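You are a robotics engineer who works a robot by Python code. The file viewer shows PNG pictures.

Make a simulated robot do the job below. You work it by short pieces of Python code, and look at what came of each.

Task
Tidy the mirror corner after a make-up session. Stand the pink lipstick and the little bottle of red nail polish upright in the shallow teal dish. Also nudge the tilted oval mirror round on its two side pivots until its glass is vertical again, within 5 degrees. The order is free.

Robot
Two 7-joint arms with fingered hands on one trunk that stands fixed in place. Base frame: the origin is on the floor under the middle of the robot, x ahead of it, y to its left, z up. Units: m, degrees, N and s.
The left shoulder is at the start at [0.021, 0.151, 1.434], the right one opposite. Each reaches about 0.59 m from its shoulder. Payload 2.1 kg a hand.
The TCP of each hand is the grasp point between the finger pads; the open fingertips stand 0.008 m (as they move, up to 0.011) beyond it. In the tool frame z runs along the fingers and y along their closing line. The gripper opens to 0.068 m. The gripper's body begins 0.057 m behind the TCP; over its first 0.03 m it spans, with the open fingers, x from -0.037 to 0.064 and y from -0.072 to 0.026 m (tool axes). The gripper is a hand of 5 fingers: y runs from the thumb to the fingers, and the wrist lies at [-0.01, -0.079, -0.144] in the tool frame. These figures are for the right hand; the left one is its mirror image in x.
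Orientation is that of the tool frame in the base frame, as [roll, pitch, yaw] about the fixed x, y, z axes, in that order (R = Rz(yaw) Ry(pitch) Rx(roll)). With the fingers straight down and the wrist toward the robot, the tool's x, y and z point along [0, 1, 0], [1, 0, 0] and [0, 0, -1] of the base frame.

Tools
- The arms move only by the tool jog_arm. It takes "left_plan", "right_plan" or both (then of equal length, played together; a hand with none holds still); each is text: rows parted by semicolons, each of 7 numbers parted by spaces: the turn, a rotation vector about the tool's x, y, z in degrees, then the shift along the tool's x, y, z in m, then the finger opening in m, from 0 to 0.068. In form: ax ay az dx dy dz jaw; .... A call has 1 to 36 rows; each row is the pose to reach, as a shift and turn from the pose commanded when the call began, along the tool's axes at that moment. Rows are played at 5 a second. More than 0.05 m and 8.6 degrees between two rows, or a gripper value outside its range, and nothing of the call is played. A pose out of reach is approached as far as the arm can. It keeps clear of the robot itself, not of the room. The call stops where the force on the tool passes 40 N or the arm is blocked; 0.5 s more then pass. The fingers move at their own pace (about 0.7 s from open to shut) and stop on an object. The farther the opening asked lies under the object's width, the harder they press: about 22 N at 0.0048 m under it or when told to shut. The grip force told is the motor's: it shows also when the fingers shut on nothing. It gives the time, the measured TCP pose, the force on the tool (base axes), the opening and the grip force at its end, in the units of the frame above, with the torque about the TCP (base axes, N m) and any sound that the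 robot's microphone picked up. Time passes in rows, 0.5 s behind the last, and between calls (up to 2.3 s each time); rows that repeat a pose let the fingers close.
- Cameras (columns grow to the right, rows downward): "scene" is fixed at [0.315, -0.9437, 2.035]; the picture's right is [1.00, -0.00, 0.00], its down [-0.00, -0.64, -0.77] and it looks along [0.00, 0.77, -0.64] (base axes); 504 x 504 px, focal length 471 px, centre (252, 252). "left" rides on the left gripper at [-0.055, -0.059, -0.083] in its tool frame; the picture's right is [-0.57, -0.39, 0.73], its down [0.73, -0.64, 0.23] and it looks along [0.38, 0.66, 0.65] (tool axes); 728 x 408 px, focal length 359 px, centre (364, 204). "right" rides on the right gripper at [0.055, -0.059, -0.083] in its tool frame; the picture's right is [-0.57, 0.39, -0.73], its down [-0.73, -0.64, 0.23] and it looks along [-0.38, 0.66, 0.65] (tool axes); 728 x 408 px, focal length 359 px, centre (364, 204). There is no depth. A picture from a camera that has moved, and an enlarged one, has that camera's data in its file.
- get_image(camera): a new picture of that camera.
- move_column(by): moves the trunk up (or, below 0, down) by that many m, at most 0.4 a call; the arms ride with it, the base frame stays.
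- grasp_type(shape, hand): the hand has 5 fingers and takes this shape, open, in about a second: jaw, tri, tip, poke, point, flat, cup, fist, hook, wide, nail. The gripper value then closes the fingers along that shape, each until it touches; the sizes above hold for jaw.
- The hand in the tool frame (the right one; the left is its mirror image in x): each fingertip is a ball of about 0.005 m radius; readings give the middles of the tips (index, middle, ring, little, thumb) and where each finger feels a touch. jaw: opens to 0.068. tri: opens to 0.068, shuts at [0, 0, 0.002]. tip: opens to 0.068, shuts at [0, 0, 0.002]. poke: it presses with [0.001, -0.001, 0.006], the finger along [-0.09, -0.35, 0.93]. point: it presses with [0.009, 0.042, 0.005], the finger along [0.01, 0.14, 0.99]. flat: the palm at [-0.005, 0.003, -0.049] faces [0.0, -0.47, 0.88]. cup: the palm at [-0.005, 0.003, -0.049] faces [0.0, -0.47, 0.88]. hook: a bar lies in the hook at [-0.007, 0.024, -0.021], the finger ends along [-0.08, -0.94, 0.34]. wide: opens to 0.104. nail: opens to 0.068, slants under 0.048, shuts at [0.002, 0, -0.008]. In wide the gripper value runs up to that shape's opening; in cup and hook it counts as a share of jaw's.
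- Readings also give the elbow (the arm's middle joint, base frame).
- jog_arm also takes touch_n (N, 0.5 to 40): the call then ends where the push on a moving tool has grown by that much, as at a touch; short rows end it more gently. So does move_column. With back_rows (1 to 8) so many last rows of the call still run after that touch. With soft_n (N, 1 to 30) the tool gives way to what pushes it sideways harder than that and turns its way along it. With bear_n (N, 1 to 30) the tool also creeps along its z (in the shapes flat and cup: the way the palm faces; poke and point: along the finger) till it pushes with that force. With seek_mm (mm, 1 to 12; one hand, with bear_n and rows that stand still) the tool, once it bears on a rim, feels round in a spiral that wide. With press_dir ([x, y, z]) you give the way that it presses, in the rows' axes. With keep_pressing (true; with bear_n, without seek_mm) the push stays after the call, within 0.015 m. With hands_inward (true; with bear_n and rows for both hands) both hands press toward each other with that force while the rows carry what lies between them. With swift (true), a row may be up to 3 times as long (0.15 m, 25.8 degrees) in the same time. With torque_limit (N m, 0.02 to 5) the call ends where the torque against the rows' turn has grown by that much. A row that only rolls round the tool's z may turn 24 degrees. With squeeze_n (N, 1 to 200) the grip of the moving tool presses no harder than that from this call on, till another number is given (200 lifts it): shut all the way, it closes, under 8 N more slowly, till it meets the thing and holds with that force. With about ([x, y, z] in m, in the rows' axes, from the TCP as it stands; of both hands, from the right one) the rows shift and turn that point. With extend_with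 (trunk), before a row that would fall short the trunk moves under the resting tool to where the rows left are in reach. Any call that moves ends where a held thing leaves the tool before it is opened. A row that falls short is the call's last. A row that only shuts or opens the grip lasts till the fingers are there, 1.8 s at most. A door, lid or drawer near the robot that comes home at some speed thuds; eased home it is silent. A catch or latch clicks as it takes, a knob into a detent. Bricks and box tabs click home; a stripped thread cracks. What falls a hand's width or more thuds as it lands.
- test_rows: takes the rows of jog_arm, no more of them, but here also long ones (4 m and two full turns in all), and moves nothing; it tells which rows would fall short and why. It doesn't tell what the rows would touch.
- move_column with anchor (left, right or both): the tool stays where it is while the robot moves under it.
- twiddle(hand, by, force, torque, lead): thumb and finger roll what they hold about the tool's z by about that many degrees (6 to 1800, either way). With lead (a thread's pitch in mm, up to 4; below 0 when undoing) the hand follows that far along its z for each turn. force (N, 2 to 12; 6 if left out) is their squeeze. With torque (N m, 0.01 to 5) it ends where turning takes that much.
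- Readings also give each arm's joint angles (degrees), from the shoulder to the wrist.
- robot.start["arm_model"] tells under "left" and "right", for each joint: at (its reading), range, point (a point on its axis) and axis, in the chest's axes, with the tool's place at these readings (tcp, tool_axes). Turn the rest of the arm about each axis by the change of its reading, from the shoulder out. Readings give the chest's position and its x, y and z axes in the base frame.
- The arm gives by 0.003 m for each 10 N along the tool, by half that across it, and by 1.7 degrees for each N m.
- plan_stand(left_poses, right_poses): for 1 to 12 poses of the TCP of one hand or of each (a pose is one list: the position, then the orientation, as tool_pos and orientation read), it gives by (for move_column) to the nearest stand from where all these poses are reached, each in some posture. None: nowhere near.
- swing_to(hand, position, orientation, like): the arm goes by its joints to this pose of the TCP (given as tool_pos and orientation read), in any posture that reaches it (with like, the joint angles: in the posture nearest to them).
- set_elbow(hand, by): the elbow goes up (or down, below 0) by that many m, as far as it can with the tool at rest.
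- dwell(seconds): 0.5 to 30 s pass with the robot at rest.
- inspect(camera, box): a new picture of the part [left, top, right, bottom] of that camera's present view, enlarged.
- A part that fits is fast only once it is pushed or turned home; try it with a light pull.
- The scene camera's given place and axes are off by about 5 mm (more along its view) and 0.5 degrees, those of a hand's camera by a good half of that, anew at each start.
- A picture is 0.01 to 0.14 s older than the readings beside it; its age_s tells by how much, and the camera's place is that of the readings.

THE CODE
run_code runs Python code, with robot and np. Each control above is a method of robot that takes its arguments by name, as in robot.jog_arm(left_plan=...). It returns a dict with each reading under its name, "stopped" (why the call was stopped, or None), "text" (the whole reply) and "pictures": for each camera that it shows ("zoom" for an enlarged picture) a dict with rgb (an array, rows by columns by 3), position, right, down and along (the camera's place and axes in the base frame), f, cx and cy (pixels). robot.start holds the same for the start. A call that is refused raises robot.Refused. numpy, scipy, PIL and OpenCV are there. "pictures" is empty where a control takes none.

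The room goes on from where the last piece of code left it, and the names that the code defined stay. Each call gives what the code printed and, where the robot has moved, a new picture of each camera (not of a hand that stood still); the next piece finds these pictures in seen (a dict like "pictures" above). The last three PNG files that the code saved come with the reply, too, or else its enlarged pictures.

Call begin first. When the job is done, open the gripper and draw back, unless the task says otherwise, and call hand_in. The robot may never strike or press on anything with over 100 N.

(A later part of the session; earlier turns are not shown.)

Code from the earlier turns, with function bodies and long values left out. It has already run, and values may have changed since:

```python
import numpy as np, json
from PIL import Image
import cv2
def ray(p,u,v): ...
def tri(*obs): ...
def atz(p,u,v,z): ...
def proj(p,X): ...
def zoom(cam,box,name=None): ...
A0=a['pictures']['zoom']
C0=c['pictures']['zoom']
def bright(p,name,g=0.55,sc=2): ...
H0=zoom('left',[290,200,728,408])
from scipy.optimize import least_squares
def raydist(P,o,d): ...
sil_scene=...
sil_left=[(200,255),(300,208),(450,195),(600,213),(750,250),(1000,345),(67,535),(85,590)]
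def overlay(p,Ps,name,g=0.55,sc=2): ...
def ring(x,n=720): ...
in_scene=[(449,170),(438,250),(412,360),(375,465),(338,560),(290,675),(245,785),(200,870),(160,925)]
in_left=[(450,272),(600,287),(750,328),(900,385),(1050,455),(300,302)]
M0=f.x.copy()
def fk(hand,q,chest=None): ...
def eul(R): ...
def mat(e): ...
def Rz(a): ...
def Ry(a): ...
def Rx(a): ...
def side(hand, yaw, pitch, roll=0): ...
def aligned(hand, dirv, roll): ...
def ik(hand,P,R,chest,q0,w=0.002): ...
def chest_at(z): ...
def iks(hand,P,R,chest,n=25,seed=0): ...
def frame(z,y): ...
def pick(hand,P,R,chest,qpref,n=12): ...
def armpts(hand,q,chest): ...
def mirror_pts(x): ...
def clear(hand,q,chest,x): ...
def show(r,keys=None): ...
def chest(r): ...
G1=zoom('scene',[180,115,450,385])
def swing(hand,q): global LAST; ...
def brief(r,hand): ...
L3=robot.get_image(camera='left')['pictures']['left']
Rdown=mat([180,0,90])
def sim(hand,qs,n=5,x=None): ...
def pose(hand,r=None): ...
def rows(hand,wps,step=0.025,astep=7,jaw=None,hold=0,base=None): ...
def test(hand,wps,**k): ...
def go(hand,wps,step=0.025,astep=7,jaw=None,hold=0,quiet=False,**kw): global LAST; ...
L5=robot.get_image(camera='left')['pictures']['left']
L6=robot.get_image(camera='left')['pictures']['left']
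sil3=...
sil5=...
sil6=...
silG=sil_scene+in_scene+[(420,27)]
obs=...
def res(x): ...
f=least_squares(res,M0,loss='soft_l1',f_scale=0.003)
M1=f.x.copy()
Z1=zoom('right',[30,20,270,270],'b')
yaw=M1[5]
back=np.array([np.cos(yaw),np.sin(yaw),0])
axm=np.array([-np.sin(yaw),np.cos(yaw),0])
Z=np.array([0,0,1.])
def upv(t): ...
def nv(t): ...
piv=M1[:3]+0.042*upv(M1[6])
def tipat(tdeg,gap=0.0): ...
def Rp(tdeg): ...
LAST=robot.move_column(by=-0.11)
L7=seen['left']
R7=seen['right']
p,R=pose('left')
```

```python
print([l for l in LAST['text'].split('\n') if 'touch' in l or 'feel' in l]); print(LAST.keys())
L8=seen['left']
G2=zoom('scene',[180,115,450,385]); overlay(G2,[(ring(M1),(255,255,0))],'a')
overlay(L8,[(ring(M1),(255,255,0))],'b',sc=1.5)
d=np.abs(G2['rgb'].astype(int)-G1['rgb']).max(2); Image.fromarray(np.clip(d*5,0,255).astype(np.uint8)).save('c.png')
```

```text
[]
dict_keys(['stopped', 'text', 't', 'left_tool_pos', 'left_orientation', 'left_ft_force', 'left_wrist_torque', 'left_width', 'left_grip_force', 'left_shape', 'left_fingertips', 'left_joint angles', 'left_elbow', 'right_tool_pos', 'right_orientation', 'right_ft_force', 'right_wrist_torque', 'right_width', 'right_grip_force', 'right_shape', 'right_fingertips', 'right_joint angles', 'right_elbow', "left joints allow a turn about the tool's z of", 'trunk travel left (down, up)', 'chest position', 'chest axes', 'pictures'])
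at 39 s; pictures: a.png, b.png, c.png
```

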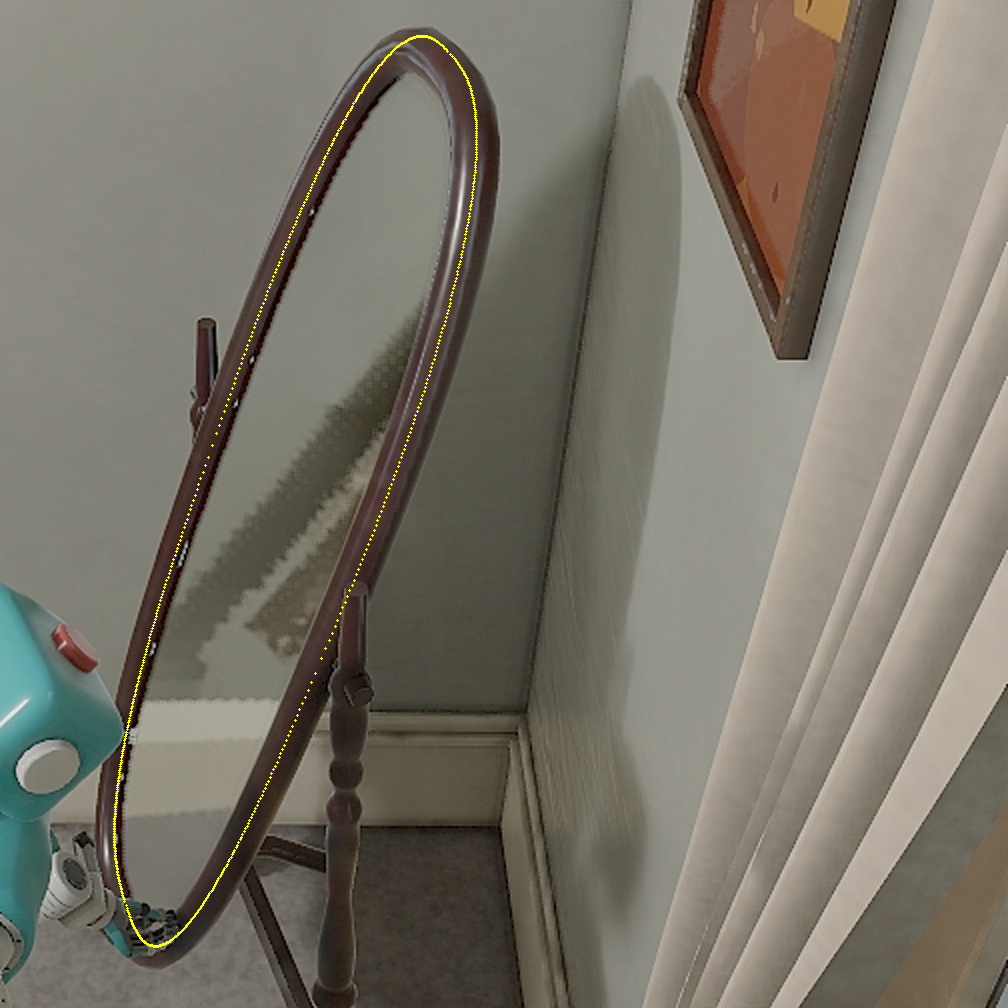

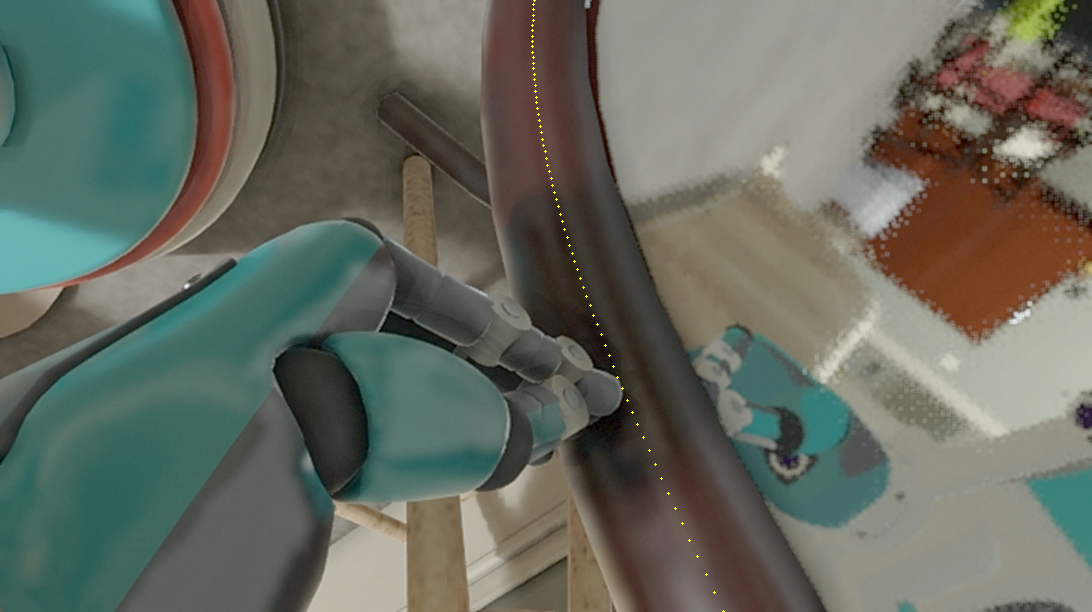

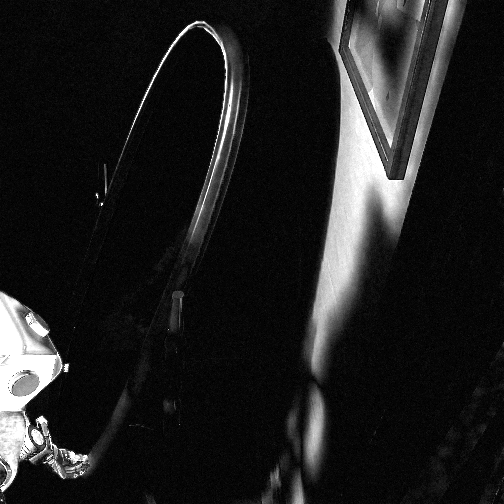

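```python
go('left',[(tipat(18.3,-0.023),Rp(12))],step=0.002,touch_n=2)
p,R=pose('left'); print('gap from model',(tipat(18.3)-p)@nv(np.radians(18.3)))
```

```text
stopped in row 3 (left hand): the force on the tool changed by as much as was asked; the commanded pose now lies on the row's line, as far along as the tool got pos [0.2241, 0.2477, 0.4786] ori [-102.2, 0.1, -72.5] F [0.0, 0.3, 0.5] w 0.0001 gf 10.5 q [-21.4, 46.0, -31.9, 107.1, -39.3, -45.9, -81.8] elb [-0.0046, 0.2997, 0.7269] chest [0.0557, 0.0002, 0.8763]
["left joints allow a turn about the tool's z of: [60.0, -130.0]", "stopped in row 3 (left hand): the force on the tool changed by as much as was asked; the commanded pose now lies on the row's line, as far along as the tool got"]
gap from model -0.008647830187884231
at 40 s; pictures: scene
```

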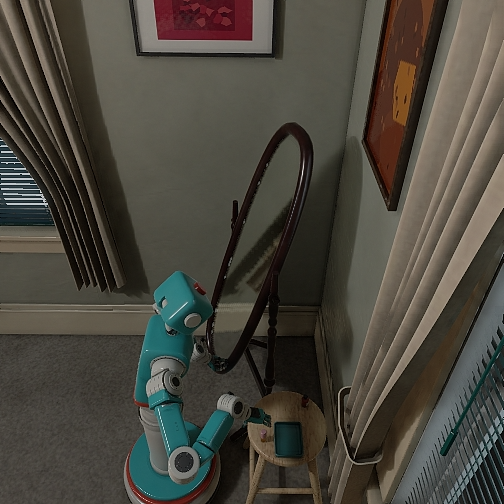

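```python
g=-0.009
go('left',[(tipat(t,g),Rp(12-(18.3-t)/3)) for t in (17.3,16.3,15.3,14.3)],step=0.003,touch_n=14)
print(LAST['left_fingertips'])
G3=zoom('scene',[180,115,450,385])
def ringat(tdeg):
    x=M1.copy(); t=np.radians(tdeg); x[:3]=piv-0.042*upv(t); x[6]=t; return x
overlay(G3,[(ring(ringat(14.3)),(255,255,0))],'a')
```

```text
None pos [0.2515, 0.2545, 0.4695] ori [-100.4, 0.1, -72.4] F [-1.5, 0.5, 0.2] w 0.0001 gf 9.9 q [-14.7, 43.9, -32.3, 100.2, -38.1, -42.3, -82.8] elb [0.0127, 0.2908, 0.7138] chest [0.0557, 0.0002, 0.8763]
["left joints allow a turn about the tool's z of: [110.0, -110.0]"]
[[-0.0028, -0.0009, 0.0021], [0.0071, 0.0008, 0.0026], [0.0178, 0.0012, 0.0001], [0.0276, 0.0018, -0.008], [0.0017, 0.002, -0.0005]]
at 43 s; pictures: scene, left, a.png
```

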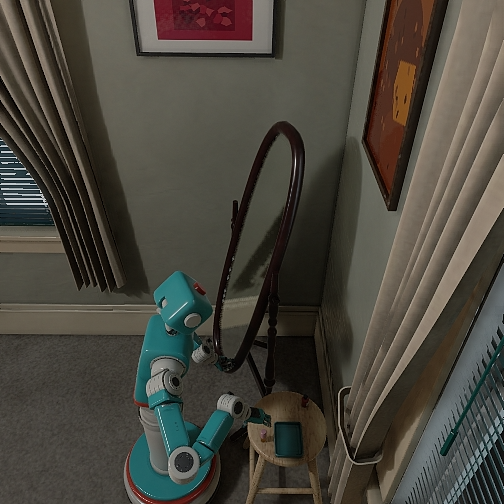

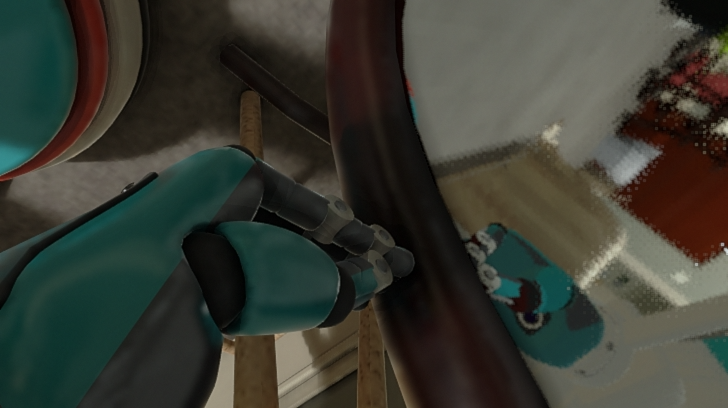

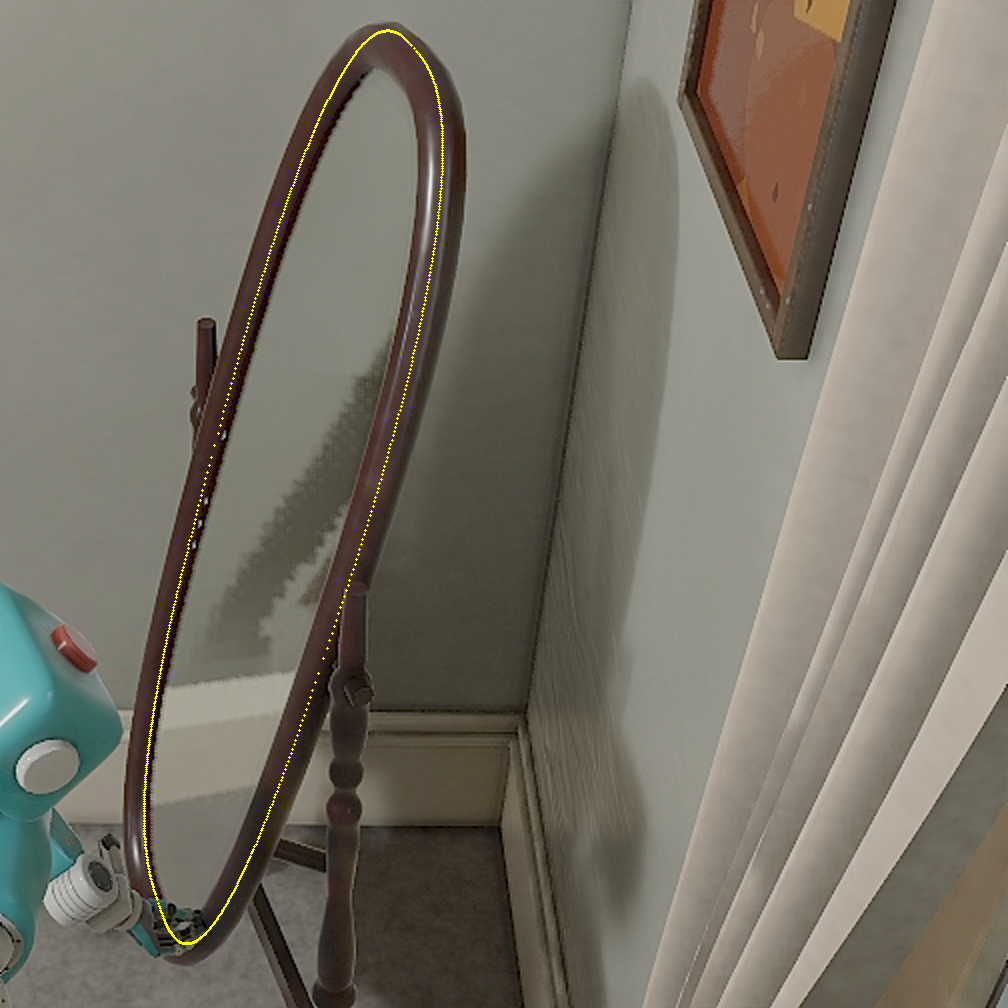

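```python
go('left',[(tipat(t,g),Rp(12-(18.3-t)/3)) for t in (12,10,8)],step=0.003,touch_n=12)
if LAST['stopped'] is None:
    go('left',[(tipat(t,g),Rp(12-(18.3-t)/3)) for t in (6,4,2)],step=0.003,touch_n=12)
G4=zoom('scene',[180,115,450,385])
overlay(G4,[(ring(ringat(2)),(255,255,0))],'a')
```

```text
None pos [0.2938, 0.2695, 0.456] ori [-98.6, 0.0, -72.3] F [-2.5, -0.3, 0.9] w 0.0001 gf 10.5 q [-3.9, 40.9, -33.4, 88.0, -35.6, -35.6, -84.5] elb [0.0403, 0.2846, 0.6986] chest [0.0549, -0.0007, 0.8763]
["left joints allow a turn about the tool's z of: [90.0, -90.0]"]
None pos [0.3402, 0.2833, 0.4528] ori [-96.8, 0.0, -72.9] F [-2.8, -1.4, 1.5] w 0.0001 gf 9.8 q [7.2, 38.3, -35.2, 75.8, -32.9, -29.2, -86.9] elb [0.0737, 0.2736, 0.6894] chest [0.055, -0.0007, 0.8763]
["left joints allow a turn about the tool's z of: [70.0, -70.0]"]
at 51 s; pictures: scene, left, a.png
```

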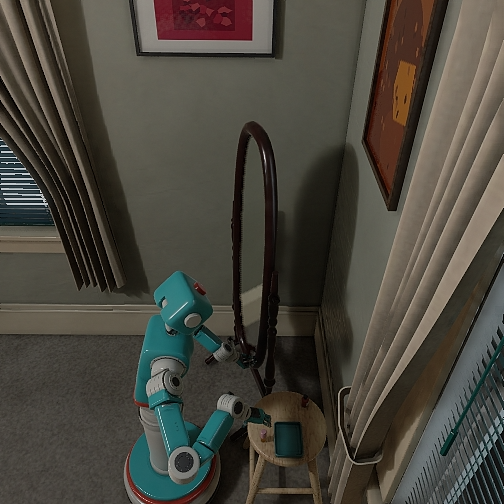

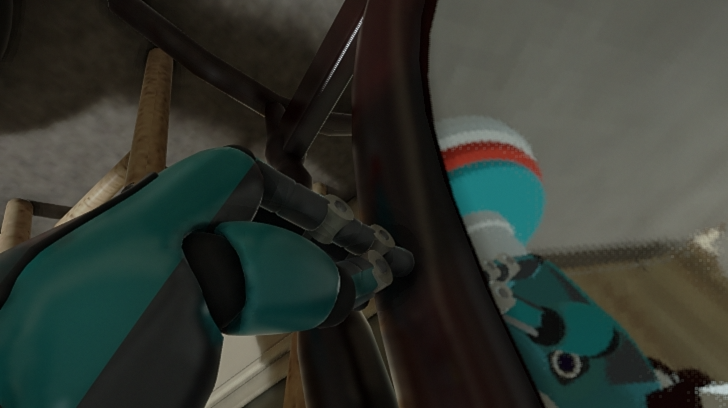

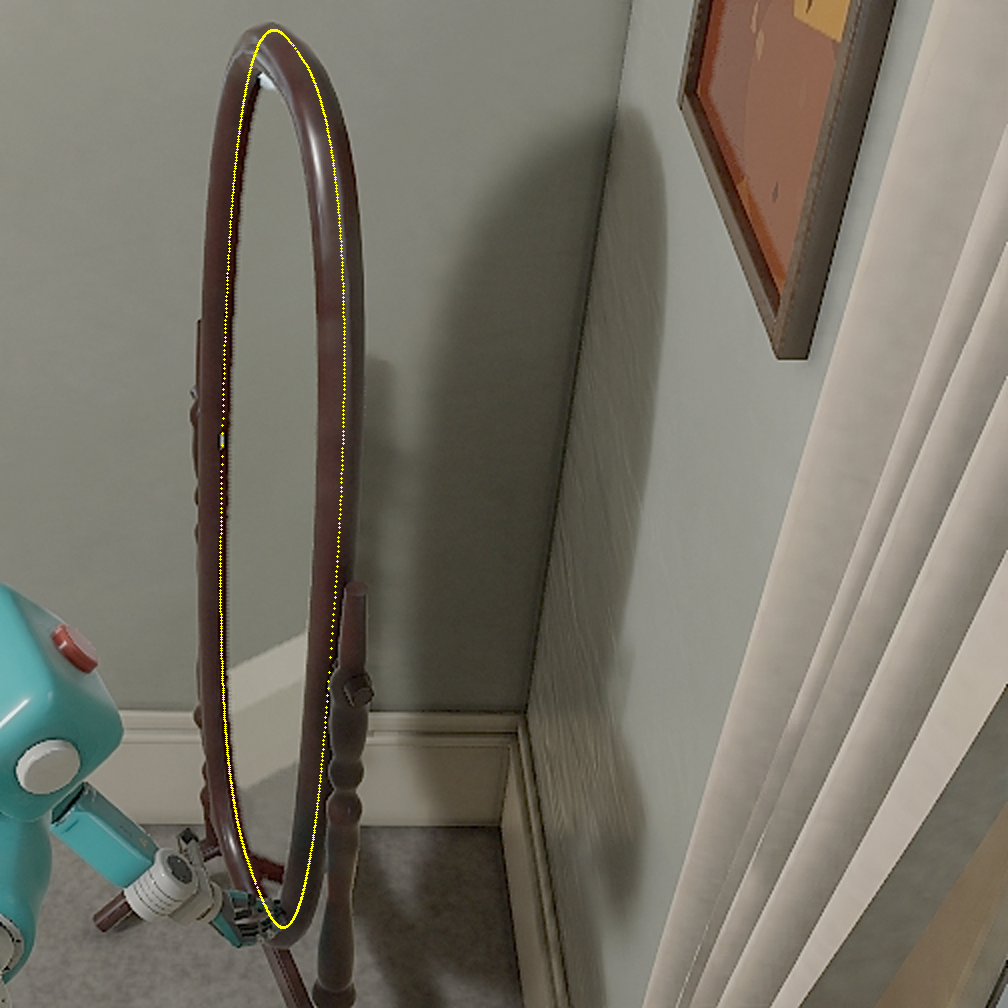

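```python
def edgefit(p,x0,free=(0,1,6),name=None):
    # fit the ring's outer silhouette to colour edges in the picture
    im=p['rgb'].astype(float); 
    red=cv2.GaussianBlur((im[...,0]-im[...,1])/(im.sum(2)+20),(0,0),0.8)
    mask=(red>0.015).astype(np.uint8)
    return mask
mk=edgefit(G4,None); Image.fromarray(mk*255).resize((1008,1008),0).save('a.png')
for v in (60,100,150,200,250,300,350,400,430):
    row=mk[v,85:190]; d=np.diff(np.r_[0,row,0].astype(int)); print(v,list(zip(np.where(d==1)[0]+85,np.where(d==-1)[0]+85)))
```

```text
60 [(np.int64(107), np.int64(127)), (np.int64(146), np.int64(173))]
100 [(np.int64(103), np.int64(122)), (np.int64(153), np.int64(180))]
150 [(np.int64(100), np.int64(118)), (np.int64(157), np.int64(183))]
200 [(np.int64(96), np.int64(117)), (np.int64(158), np.int64(186)), (np.int64(187), np.int64(190))]
250 [(np.int64(96), np.int64(116)), (np.int64(157), np.int64(190))]
300 [(np.int64(98), np.int64(115)), (np.int64(154), np.int64(190))]
350 [(np.int64(98), np.int64(116)), (np.int64(125), np.int64(129)), (np.int64(131), np.int64(136)), (np.int64(138), np.int64(141)), (np.int64(145), np.int64(165)), (np.int64(166), np.int64(187)), (np.int64(189), np.int64(190))]
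400 [(np.int64(85), np.int64(124)), (np.int64(136), np.int64(143)), (np.int64(147), np.int64(190))]
430 [(np.int64(92), np.int64(97)), (np.int64(99), np.int64(163)), (np.int64(166), np.int64(190))]
at 51 s; pictures: a.png
```

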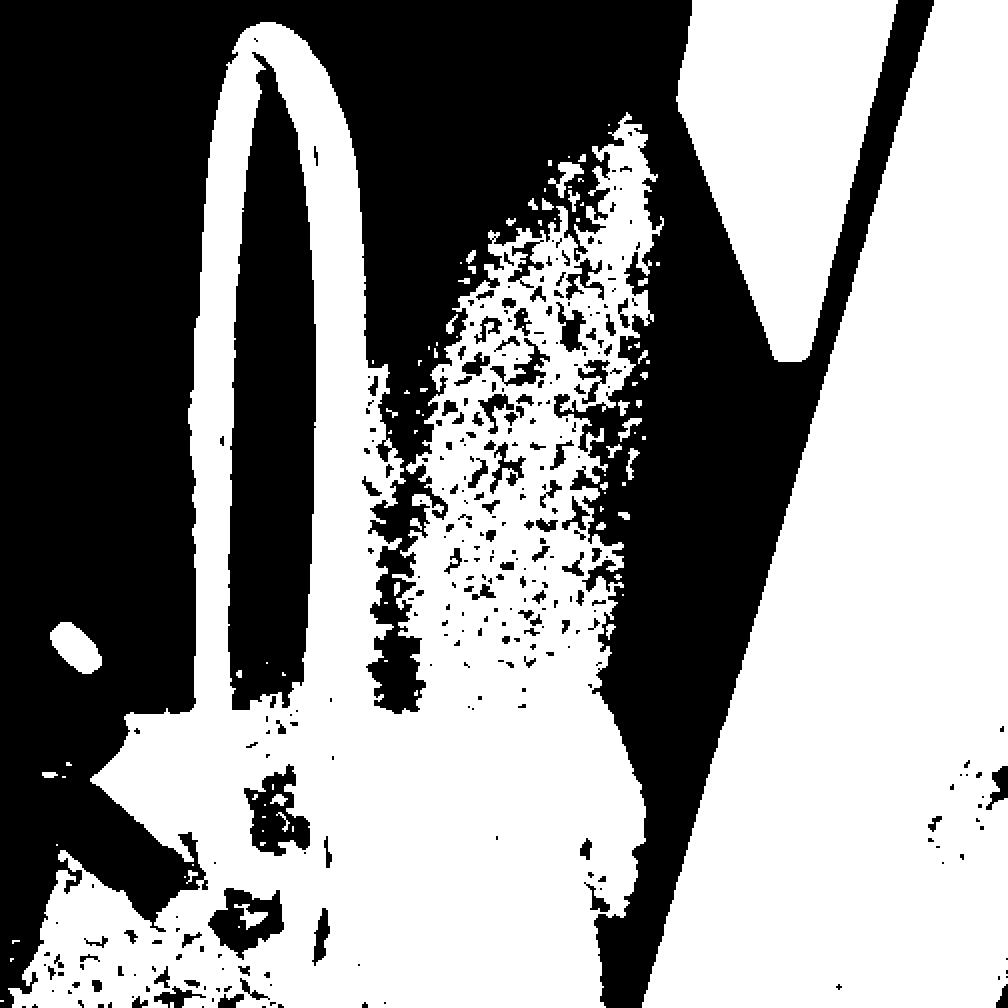

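```python
s4=[(215,120),(206,200),(201,300),(199,480),(200,620),(345,120),(358,200),(364,300),(364,400),(360,520),(268,22),(294,120),(307,200),(315,300),(317,400),(314,500),(309,600),(302,720),(293,830),(326,800),(318,880)]
def fittilt(views,t0):
    obs=[ray(p,u/s,v/s) for p,pts,s in views for u,v in pts]
    def mk(y):
        x=ringat(y[0]); x[:3]+=back*y[1]+axm*y[2]; x[5]+=y[3]; return x
    def res(y):
        x=mk(y);P=ring(x); return np.r_[[raydist(P,o,d)-x[7] for o,d in obs],0.3*y[2],0.05*y[3]]
    f=least_squares(res,[t0,-0.005,0,0],x_scale=[1,.01,.01,.02],loss='soft_l1',f_scale=0.003); print(f.x,np.sqrt(np.mean(f.fun**2))); return mk(f.x)
X=fittilt([(G4,s4,2)],2)
X1=fittilt([(G1,silG,2)],18)
overlay(G4,[(ring(X),(255,255,0))],'a')
```

```text
[ 2.1778 -0.0096 -0.0128  0.0015] 0.0028367197948464093
[18.3708 -0.0059 -0.0075  0.    ] 0.002579950475747582
at 51 s; pictures: a.png
```

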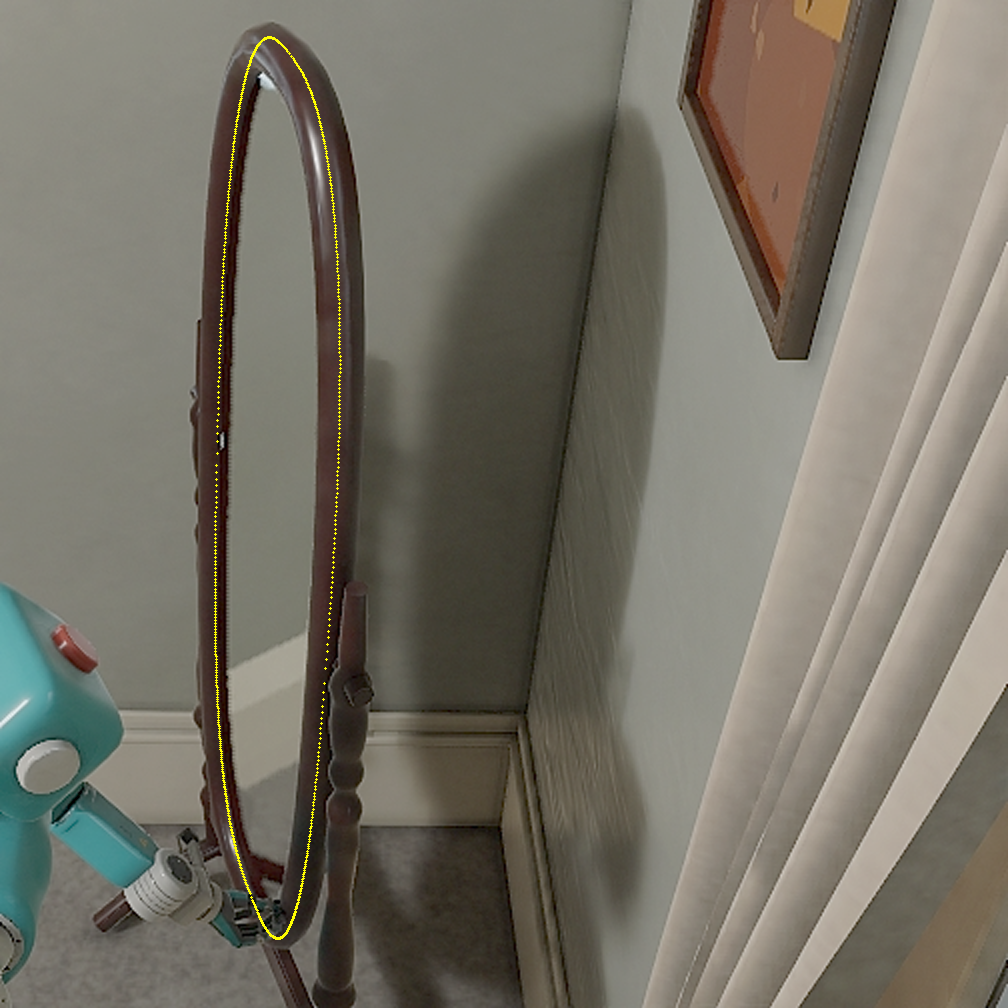

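```python
go('left',[(tipat(t,g),Rp(6.5)) for t in (1,-0.1)],step=0.002,touch_n=10,hold=1)
G5=zoom('scene',[180,115,450,385])
go('left',[(tipat(0,0.02),Rp(6.5))],step=0.006)
go('left',[(np.array([0.21,0.22,0.54]),Rp(10))],step=0.015)
LAST=robot.dwell(seconds=3)
G6=zoom('scene',[180,115,450,385])
overlay(G6,[(ring(ringat(0))-0.0096*back-0.0128*axm,(255,255,0))],'a')
d=np.abs(G6['rgb'].astype(int)-G5['rgb']).max(2); Image.fromarray(np.clip(d*5,0,255).astype(np.uint8)).save('c.png')
```

```text
None pos [0.3511, 0.2875, 0.4495] ori [-96.4, -0.2, -72.3] F [-2.8, -0.9, -0.8] w 0.0001 gf 10.3 q [10.4, 36.9, -35.4, 71.4, -32.8, -27.2, -87.0] elb [0.084, 0.2674, 0.6872] chest [0.0552, -0.0006, 0.8763]
["left joints allow a turn about the tool's z of: [70.0, -60.0]"]
None pos [0.3253, 0.2793, 0.4522] ori [-96.4, -0.2, -72.4] F [-0.2, 0.1, 0.6] w 0.0001 gf 10.0 q [3.4, 37.9, -33.6, 78.7, -36.8, -30.7, -84.4] elb [0.0584, 0.2746, 0.6879] chest [0.0553, -0.0006, 0.8763]
["left joints allow a turn about the tool's z of: [70.0, -70.0]"]
None pos [0.2129, 0.2221, 0.5394] ori [-99.9, 0.3, -72.9] F [0.1, -0.1, -0.1] w 0.0001 gf 10.3 q [-29.0, 51.2, -32.6, 127.5, -41.0, -60.3, -85.0] elb [-0.0125, 0.3127, 0.746] chest [0.0547, -0.0006, 0.8763]
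["left joints allow a turn about the tool's z of: [70.0, -40.0]"]
at 60 s; pictures: scene, left, a.png, c.png
```

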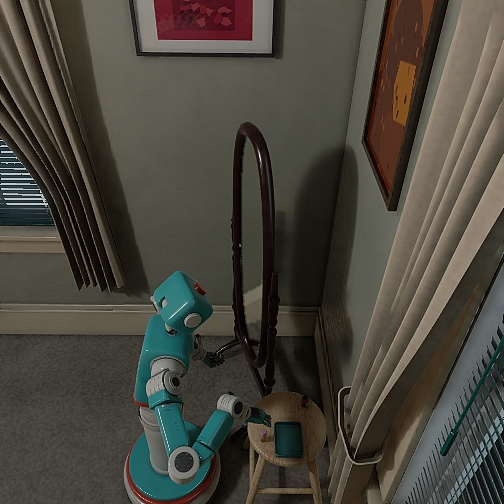

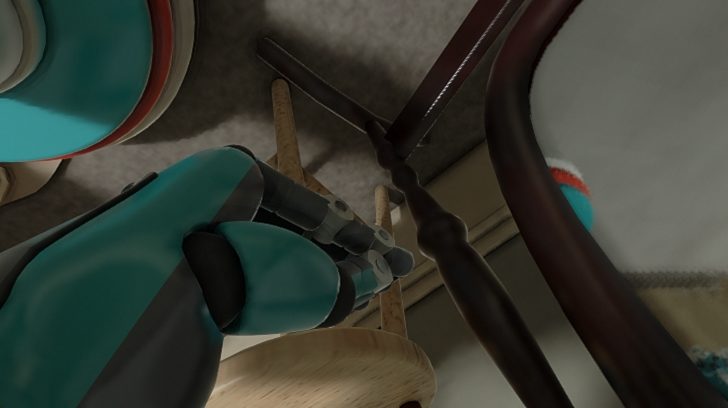

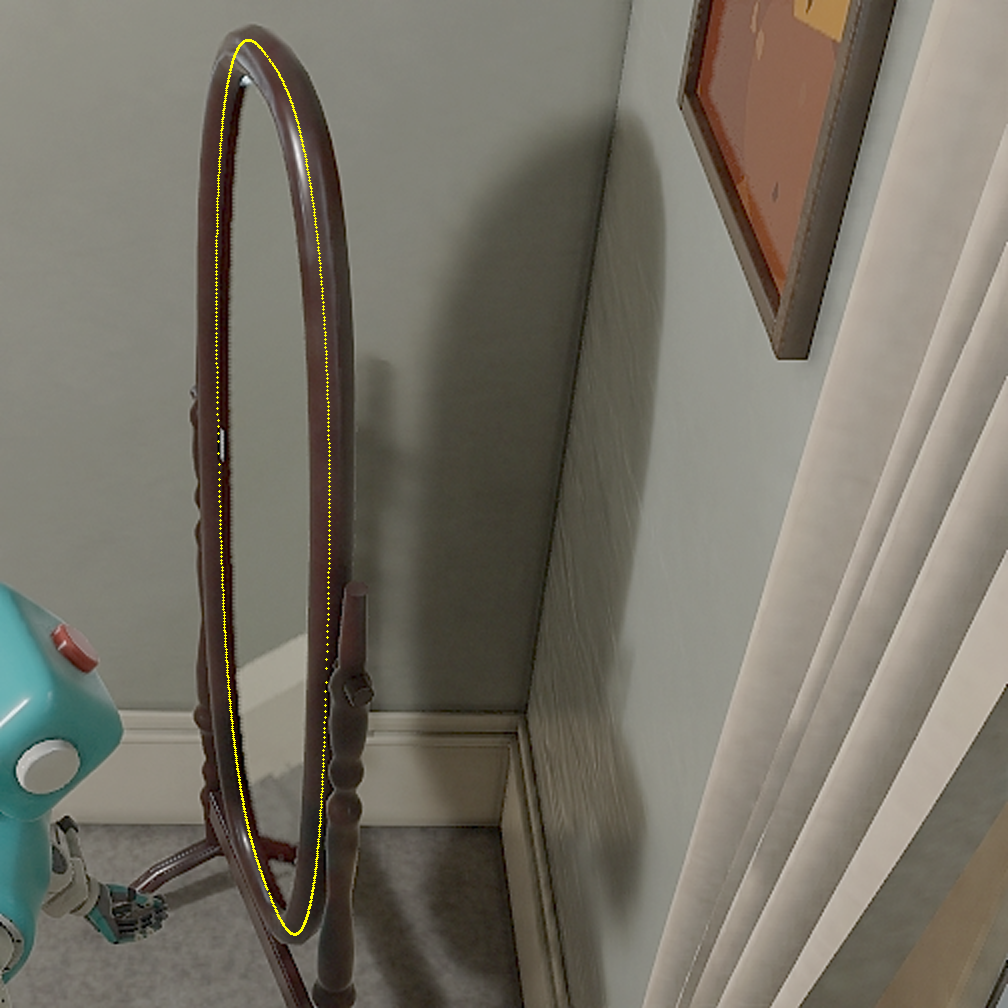

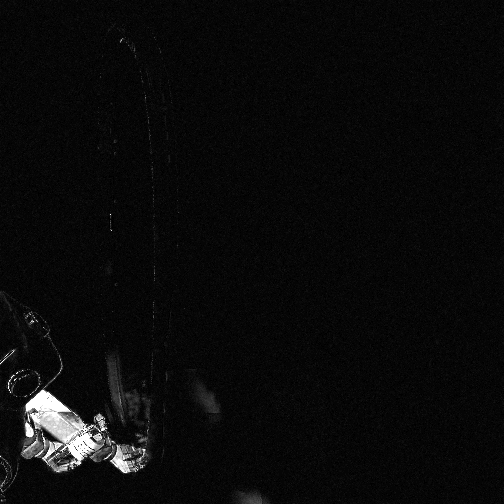

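```python
MV=ringat(0)
print('lip',tri((Z1,137,322),(A0,131,258),(C0,102,296)))
print('pol',tri((Z1,260,38),(A0,324,98),(C0,128,58)))
LAST=robot.grasp_type(shape='tri',hand='right'); print(LAST['right_fingertips'],LAST['right_width'])
Rg=Rz(15)@Rdown
go('right',[([0.345,-0.06,0.62],Rg)],step=0.015)
V1=robot.get_image(camera='right')['pictures']['right']
go('right',[([0.37,-0.075,0.56],Rg)],step=0.015)
V2=robot.get_image(camera='right')['pictures']['right']
Image.fromarray(V1['rgb']).save('a.png')
```

```text
lip (array([ 0.3645, -0.0792,  0.502 ]), [0.0039, 0.0056, 0.0018])
pol (array([0.5252, 0.0663, 0.496 ]), [0.0036, 0.0065, 0.0031])
[[0.0057, 0.0379, 0.0024], [-0.006, 0.0393, 0.0029], [-0.0176, -0.0051, -0.0339], [-0.0242, -0.006, -0.035], [0.0001, -0.039, 0.0008]] 0.0645
None pos [0.347, -0.0617, 0.6193] ori [179.9, -0.2, 105.0] F [-0.5, 0.3, -1.3] w 0.0645 gf 0.2 q [50.4, 40.7, -62.3, 127.1, -158.3, 81.6, -123.9] elb [0.1859, -0.2764, 0.7321] chest [0.0555, 0.0005, 0.8766]
["right joints allow a turn about the tool's z of: [310.0, -40.0]"]
None pos [0.3693, -0.0755, 0.5615] ori [-179.9, 0.2, 105.0] F [0.4, 0.1, 0.6] w 0.0645 gf 0.0 q [46.6, 40.3, -65.2, 111.1, -162.6, 65.0, -126.8] elb [0.1779, -0.2761, 0.7245] chest [0.0555, 0.0004, 0.8766]
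["right joints allow a turn about the tool's z of: [0.0, -40.0]"]
at 64 s; pictures: scene, right, a.png
```

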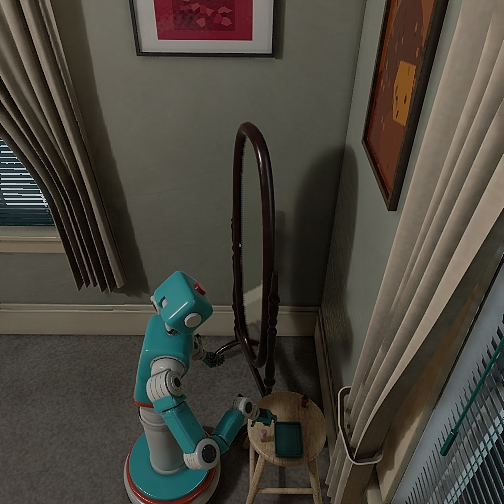

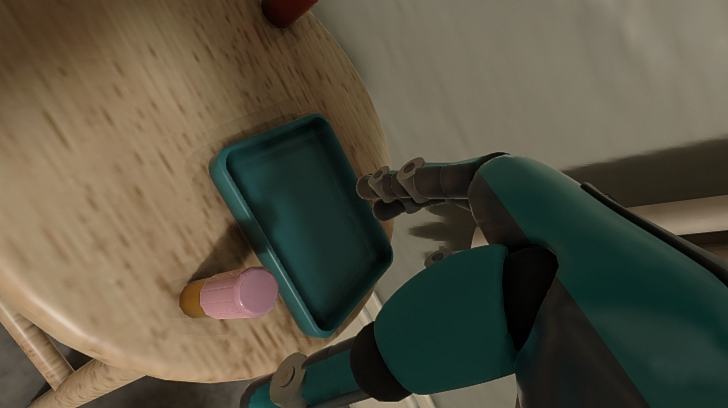

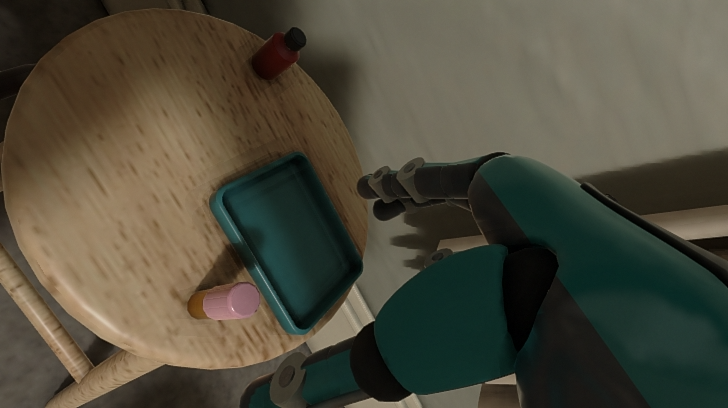

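```python
def crop(p,box,sc,g=0.6):
    l,t,r,b=box; im=(255*(p['rgb'][t:b,l:r]/255.)**g).astype(np.uint8)
    im=cv2.resize(im,None,fx=sc,fy=sc,interpolation=cv2.INTER_CUBIC)
    q=dict(p); q['rgb']=im; q['f']=p['f']*sc; q['cx']=(p['cx']-l)*sc; q['cy']=(p['cy']-t)*sc
    return q
def save(p,n): Image.fromarray(p['rgb']).save(n+'.png')
cV1=crop(V1,[170,10,390,350],3); cV2=crop(V2,[165,95,405,345],4); cR7=crop(R7,[70,70,290,250],4)
save(cV1,'a');save(cV2,'b');save(cR7,'c')
```

```text
at 64 s; pictures: a.png, b.png, c.png
```

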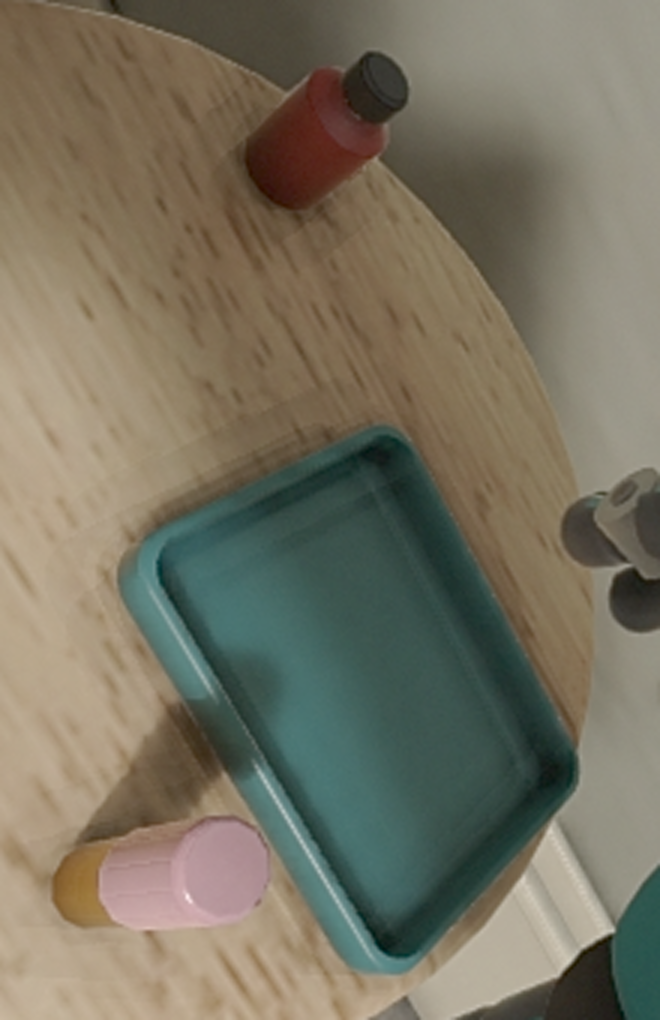

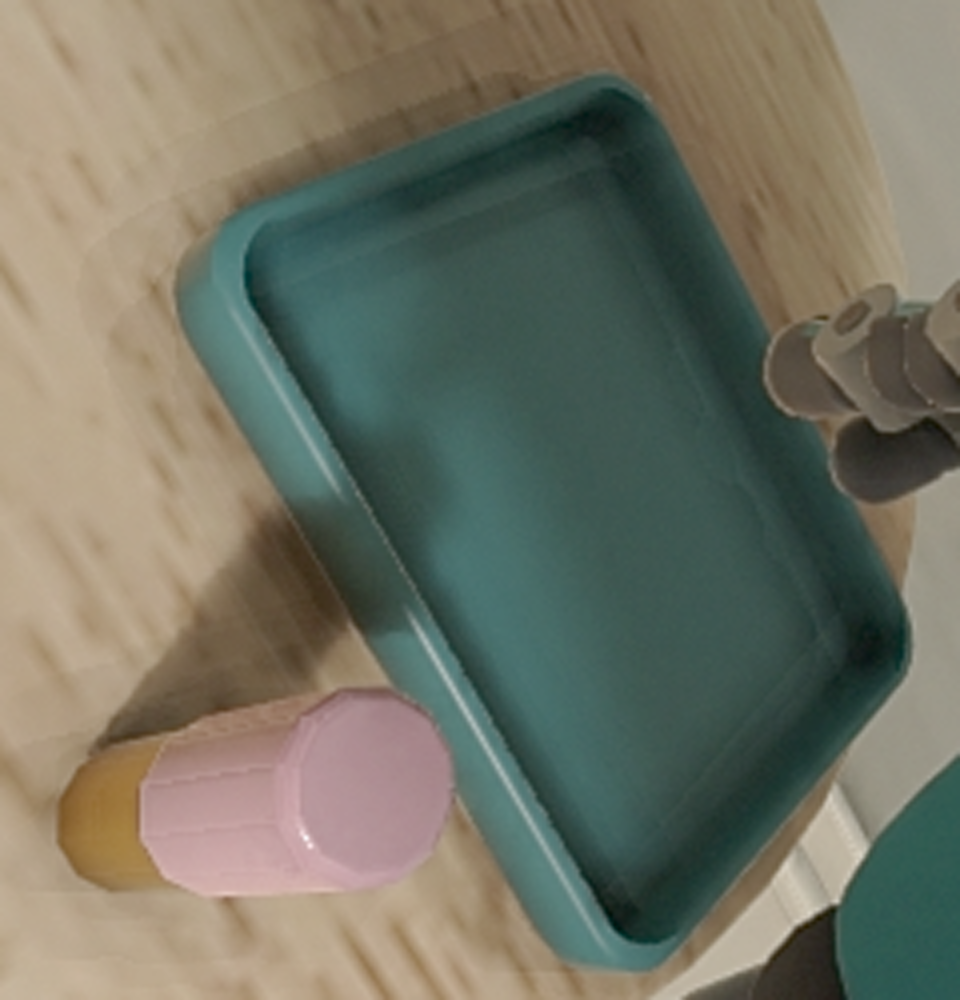

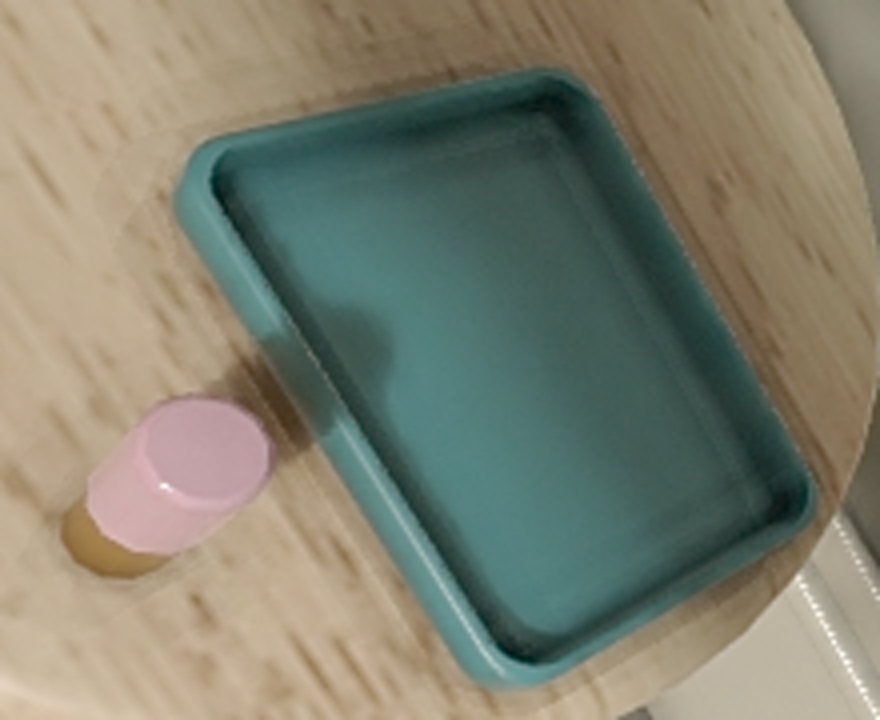

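```python
lt,e=tri((cV1,225,866),(cV2,374,783),(cR7,207,449),(Z1,137,322));print('lip top',lt,e)
pt,e=tri((cV1,383,80),(Z1,260,38),(A0,324,98));print('pol top',pt,e, tri((cV1,383,80),(Z1,260,38)))
for n,a1,a2,a3 in (('fl',(155,550),(238,238),(208,162)),('fr',(390,436),(618,84),(560,78)),('nr',(572,780),(905,660),(812,510)),('nl',(395,962),(640,950),(520,672))):
    print(n,tri((cV1,*a1),(cV2,*a2),(cR7,*a3)))
def circ(c,r,n=40):
    t=np.linspace(0,2*np.pi,n); return np.array(c)+np.stack([r*np.cos(t),r*np.sin(t),0*t],1)
for zb,col in ((0.44,(0,255,0)),):
    Ps=[(circ(lt,0.0105),(255,255,0)),(circ([lt[0],lt[1],zb],0.0105),col),(circ(pt,0.008),(255,255,0)),(circ([pt[0],pt[1],zb],0.014),col)]
overlay(cV1,Ps,'a',g=1,sc=1);overlay(cV2,Ps,'b',g=1,sc=1)
```

```text
lip top [ 0.3682 -0.0787  0.5068] [0.0001, 0.0009, 0.0003, 0.001]
pol top [0.5206 0.0619 0.5047] [0.0026, 0.0031, 0.0055] (array([0.5243, 0.0656, 0.5031]), [0.0001, 0.0001])
fl (array([ 0.4148, -0.019 ,  0.4644]), [0.0006, 0.0013, 0.0007])
fr (array([ 0.4986, -0.0194,  0.4663]), [0.0012, 0.0015, 0.0004])
nr (array([ 0.5027, -0.1425,  0.4617]), [0.0013, 0.0001, 0.0012])
nl (array([ 0.4144, -0.1402,  0.4627]), [0.0004, 0.001, 0.0006])
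at 64 s; pictures: a.png, b.png
```

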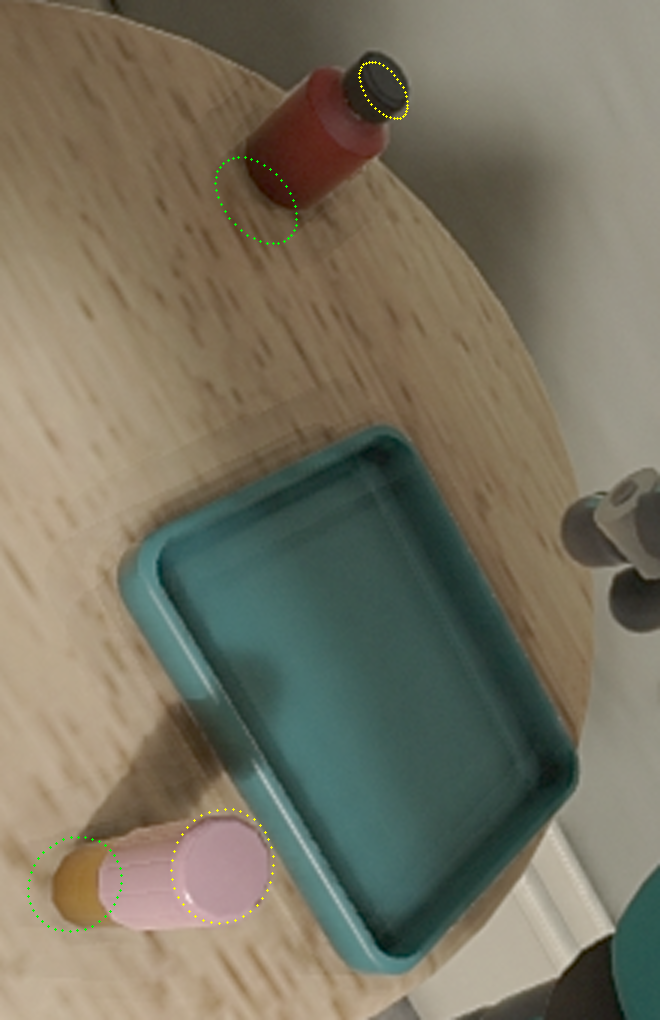

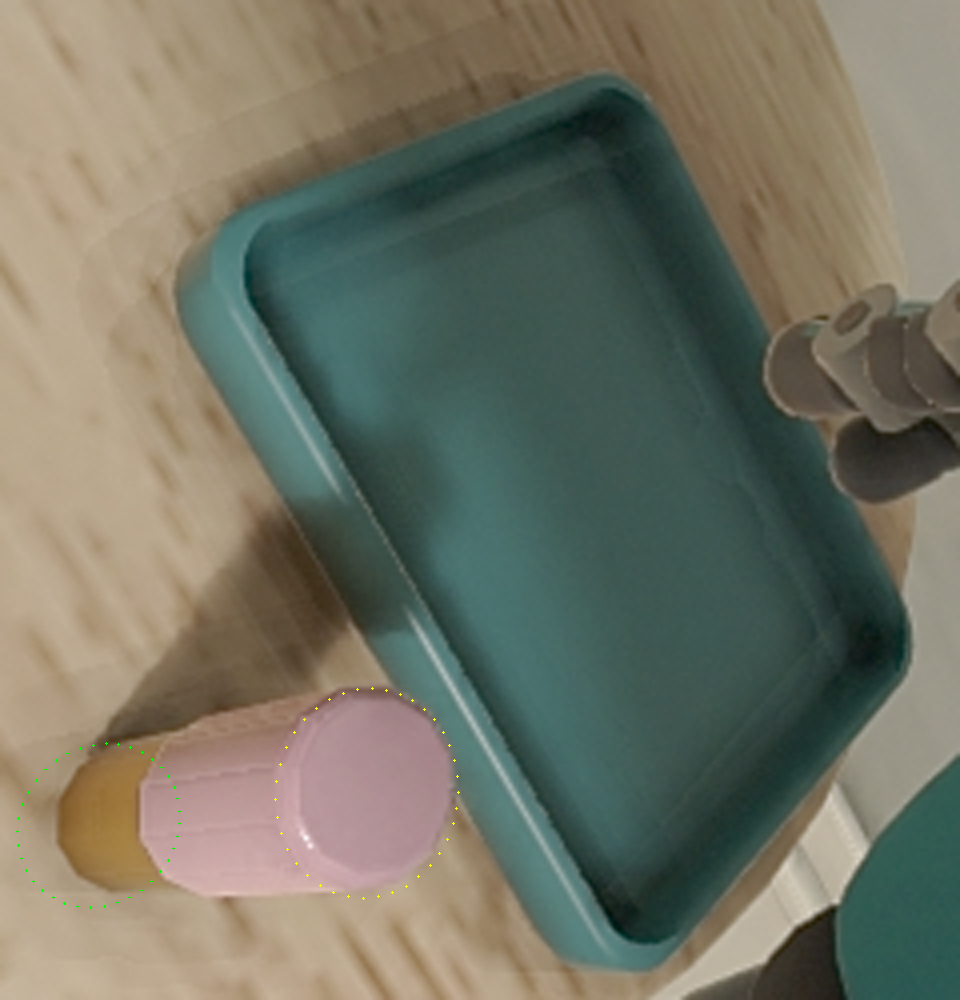

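```python
def sphere_outline(p,c,r,n=30):
    d=c-p['position']; d/=np.linalg.norm(d); a=np.cross(d,[0.3,0.5,0.8]); a/=np.linalg.norm(a); b=np.cross(d,a)
    t=np.linspace(0,2*np.pi,n); return c+r*(np.outer(np.cos(t),a)+np.outer(np.sin(t),b))
def tips(hand,r=None):
    r=r or LAST; p,R=pose(hand,r); return np.array(r[hand+'_fingertips'])@R.T+p
cc=crop(V2,[220,140,460,408],4)
overlay(cc,[(sphere_outline(cc,t,0.005),(255,255,0)) for t in tips('right')],'a',g=1,sc=1)
LAST=robot.set_elbow(hand='right',by=0.04); brief(LAST,'right')
```

```text
None pos [0.3692, -0.0754, 0.5618] ori [-179.9, 0.3, 104.9] F [0.0, 0.3, -0.8] w 0.0645 gf 0.0 q [64.5, 43.5, -87.7, 111.2, -160.9, 60.5, -111.0] elb [0.2069, -0.2817, 0.7632] chest [0.0556, 0.0004, 0.8768]
at 65 s; pictures: scene, a.png
```

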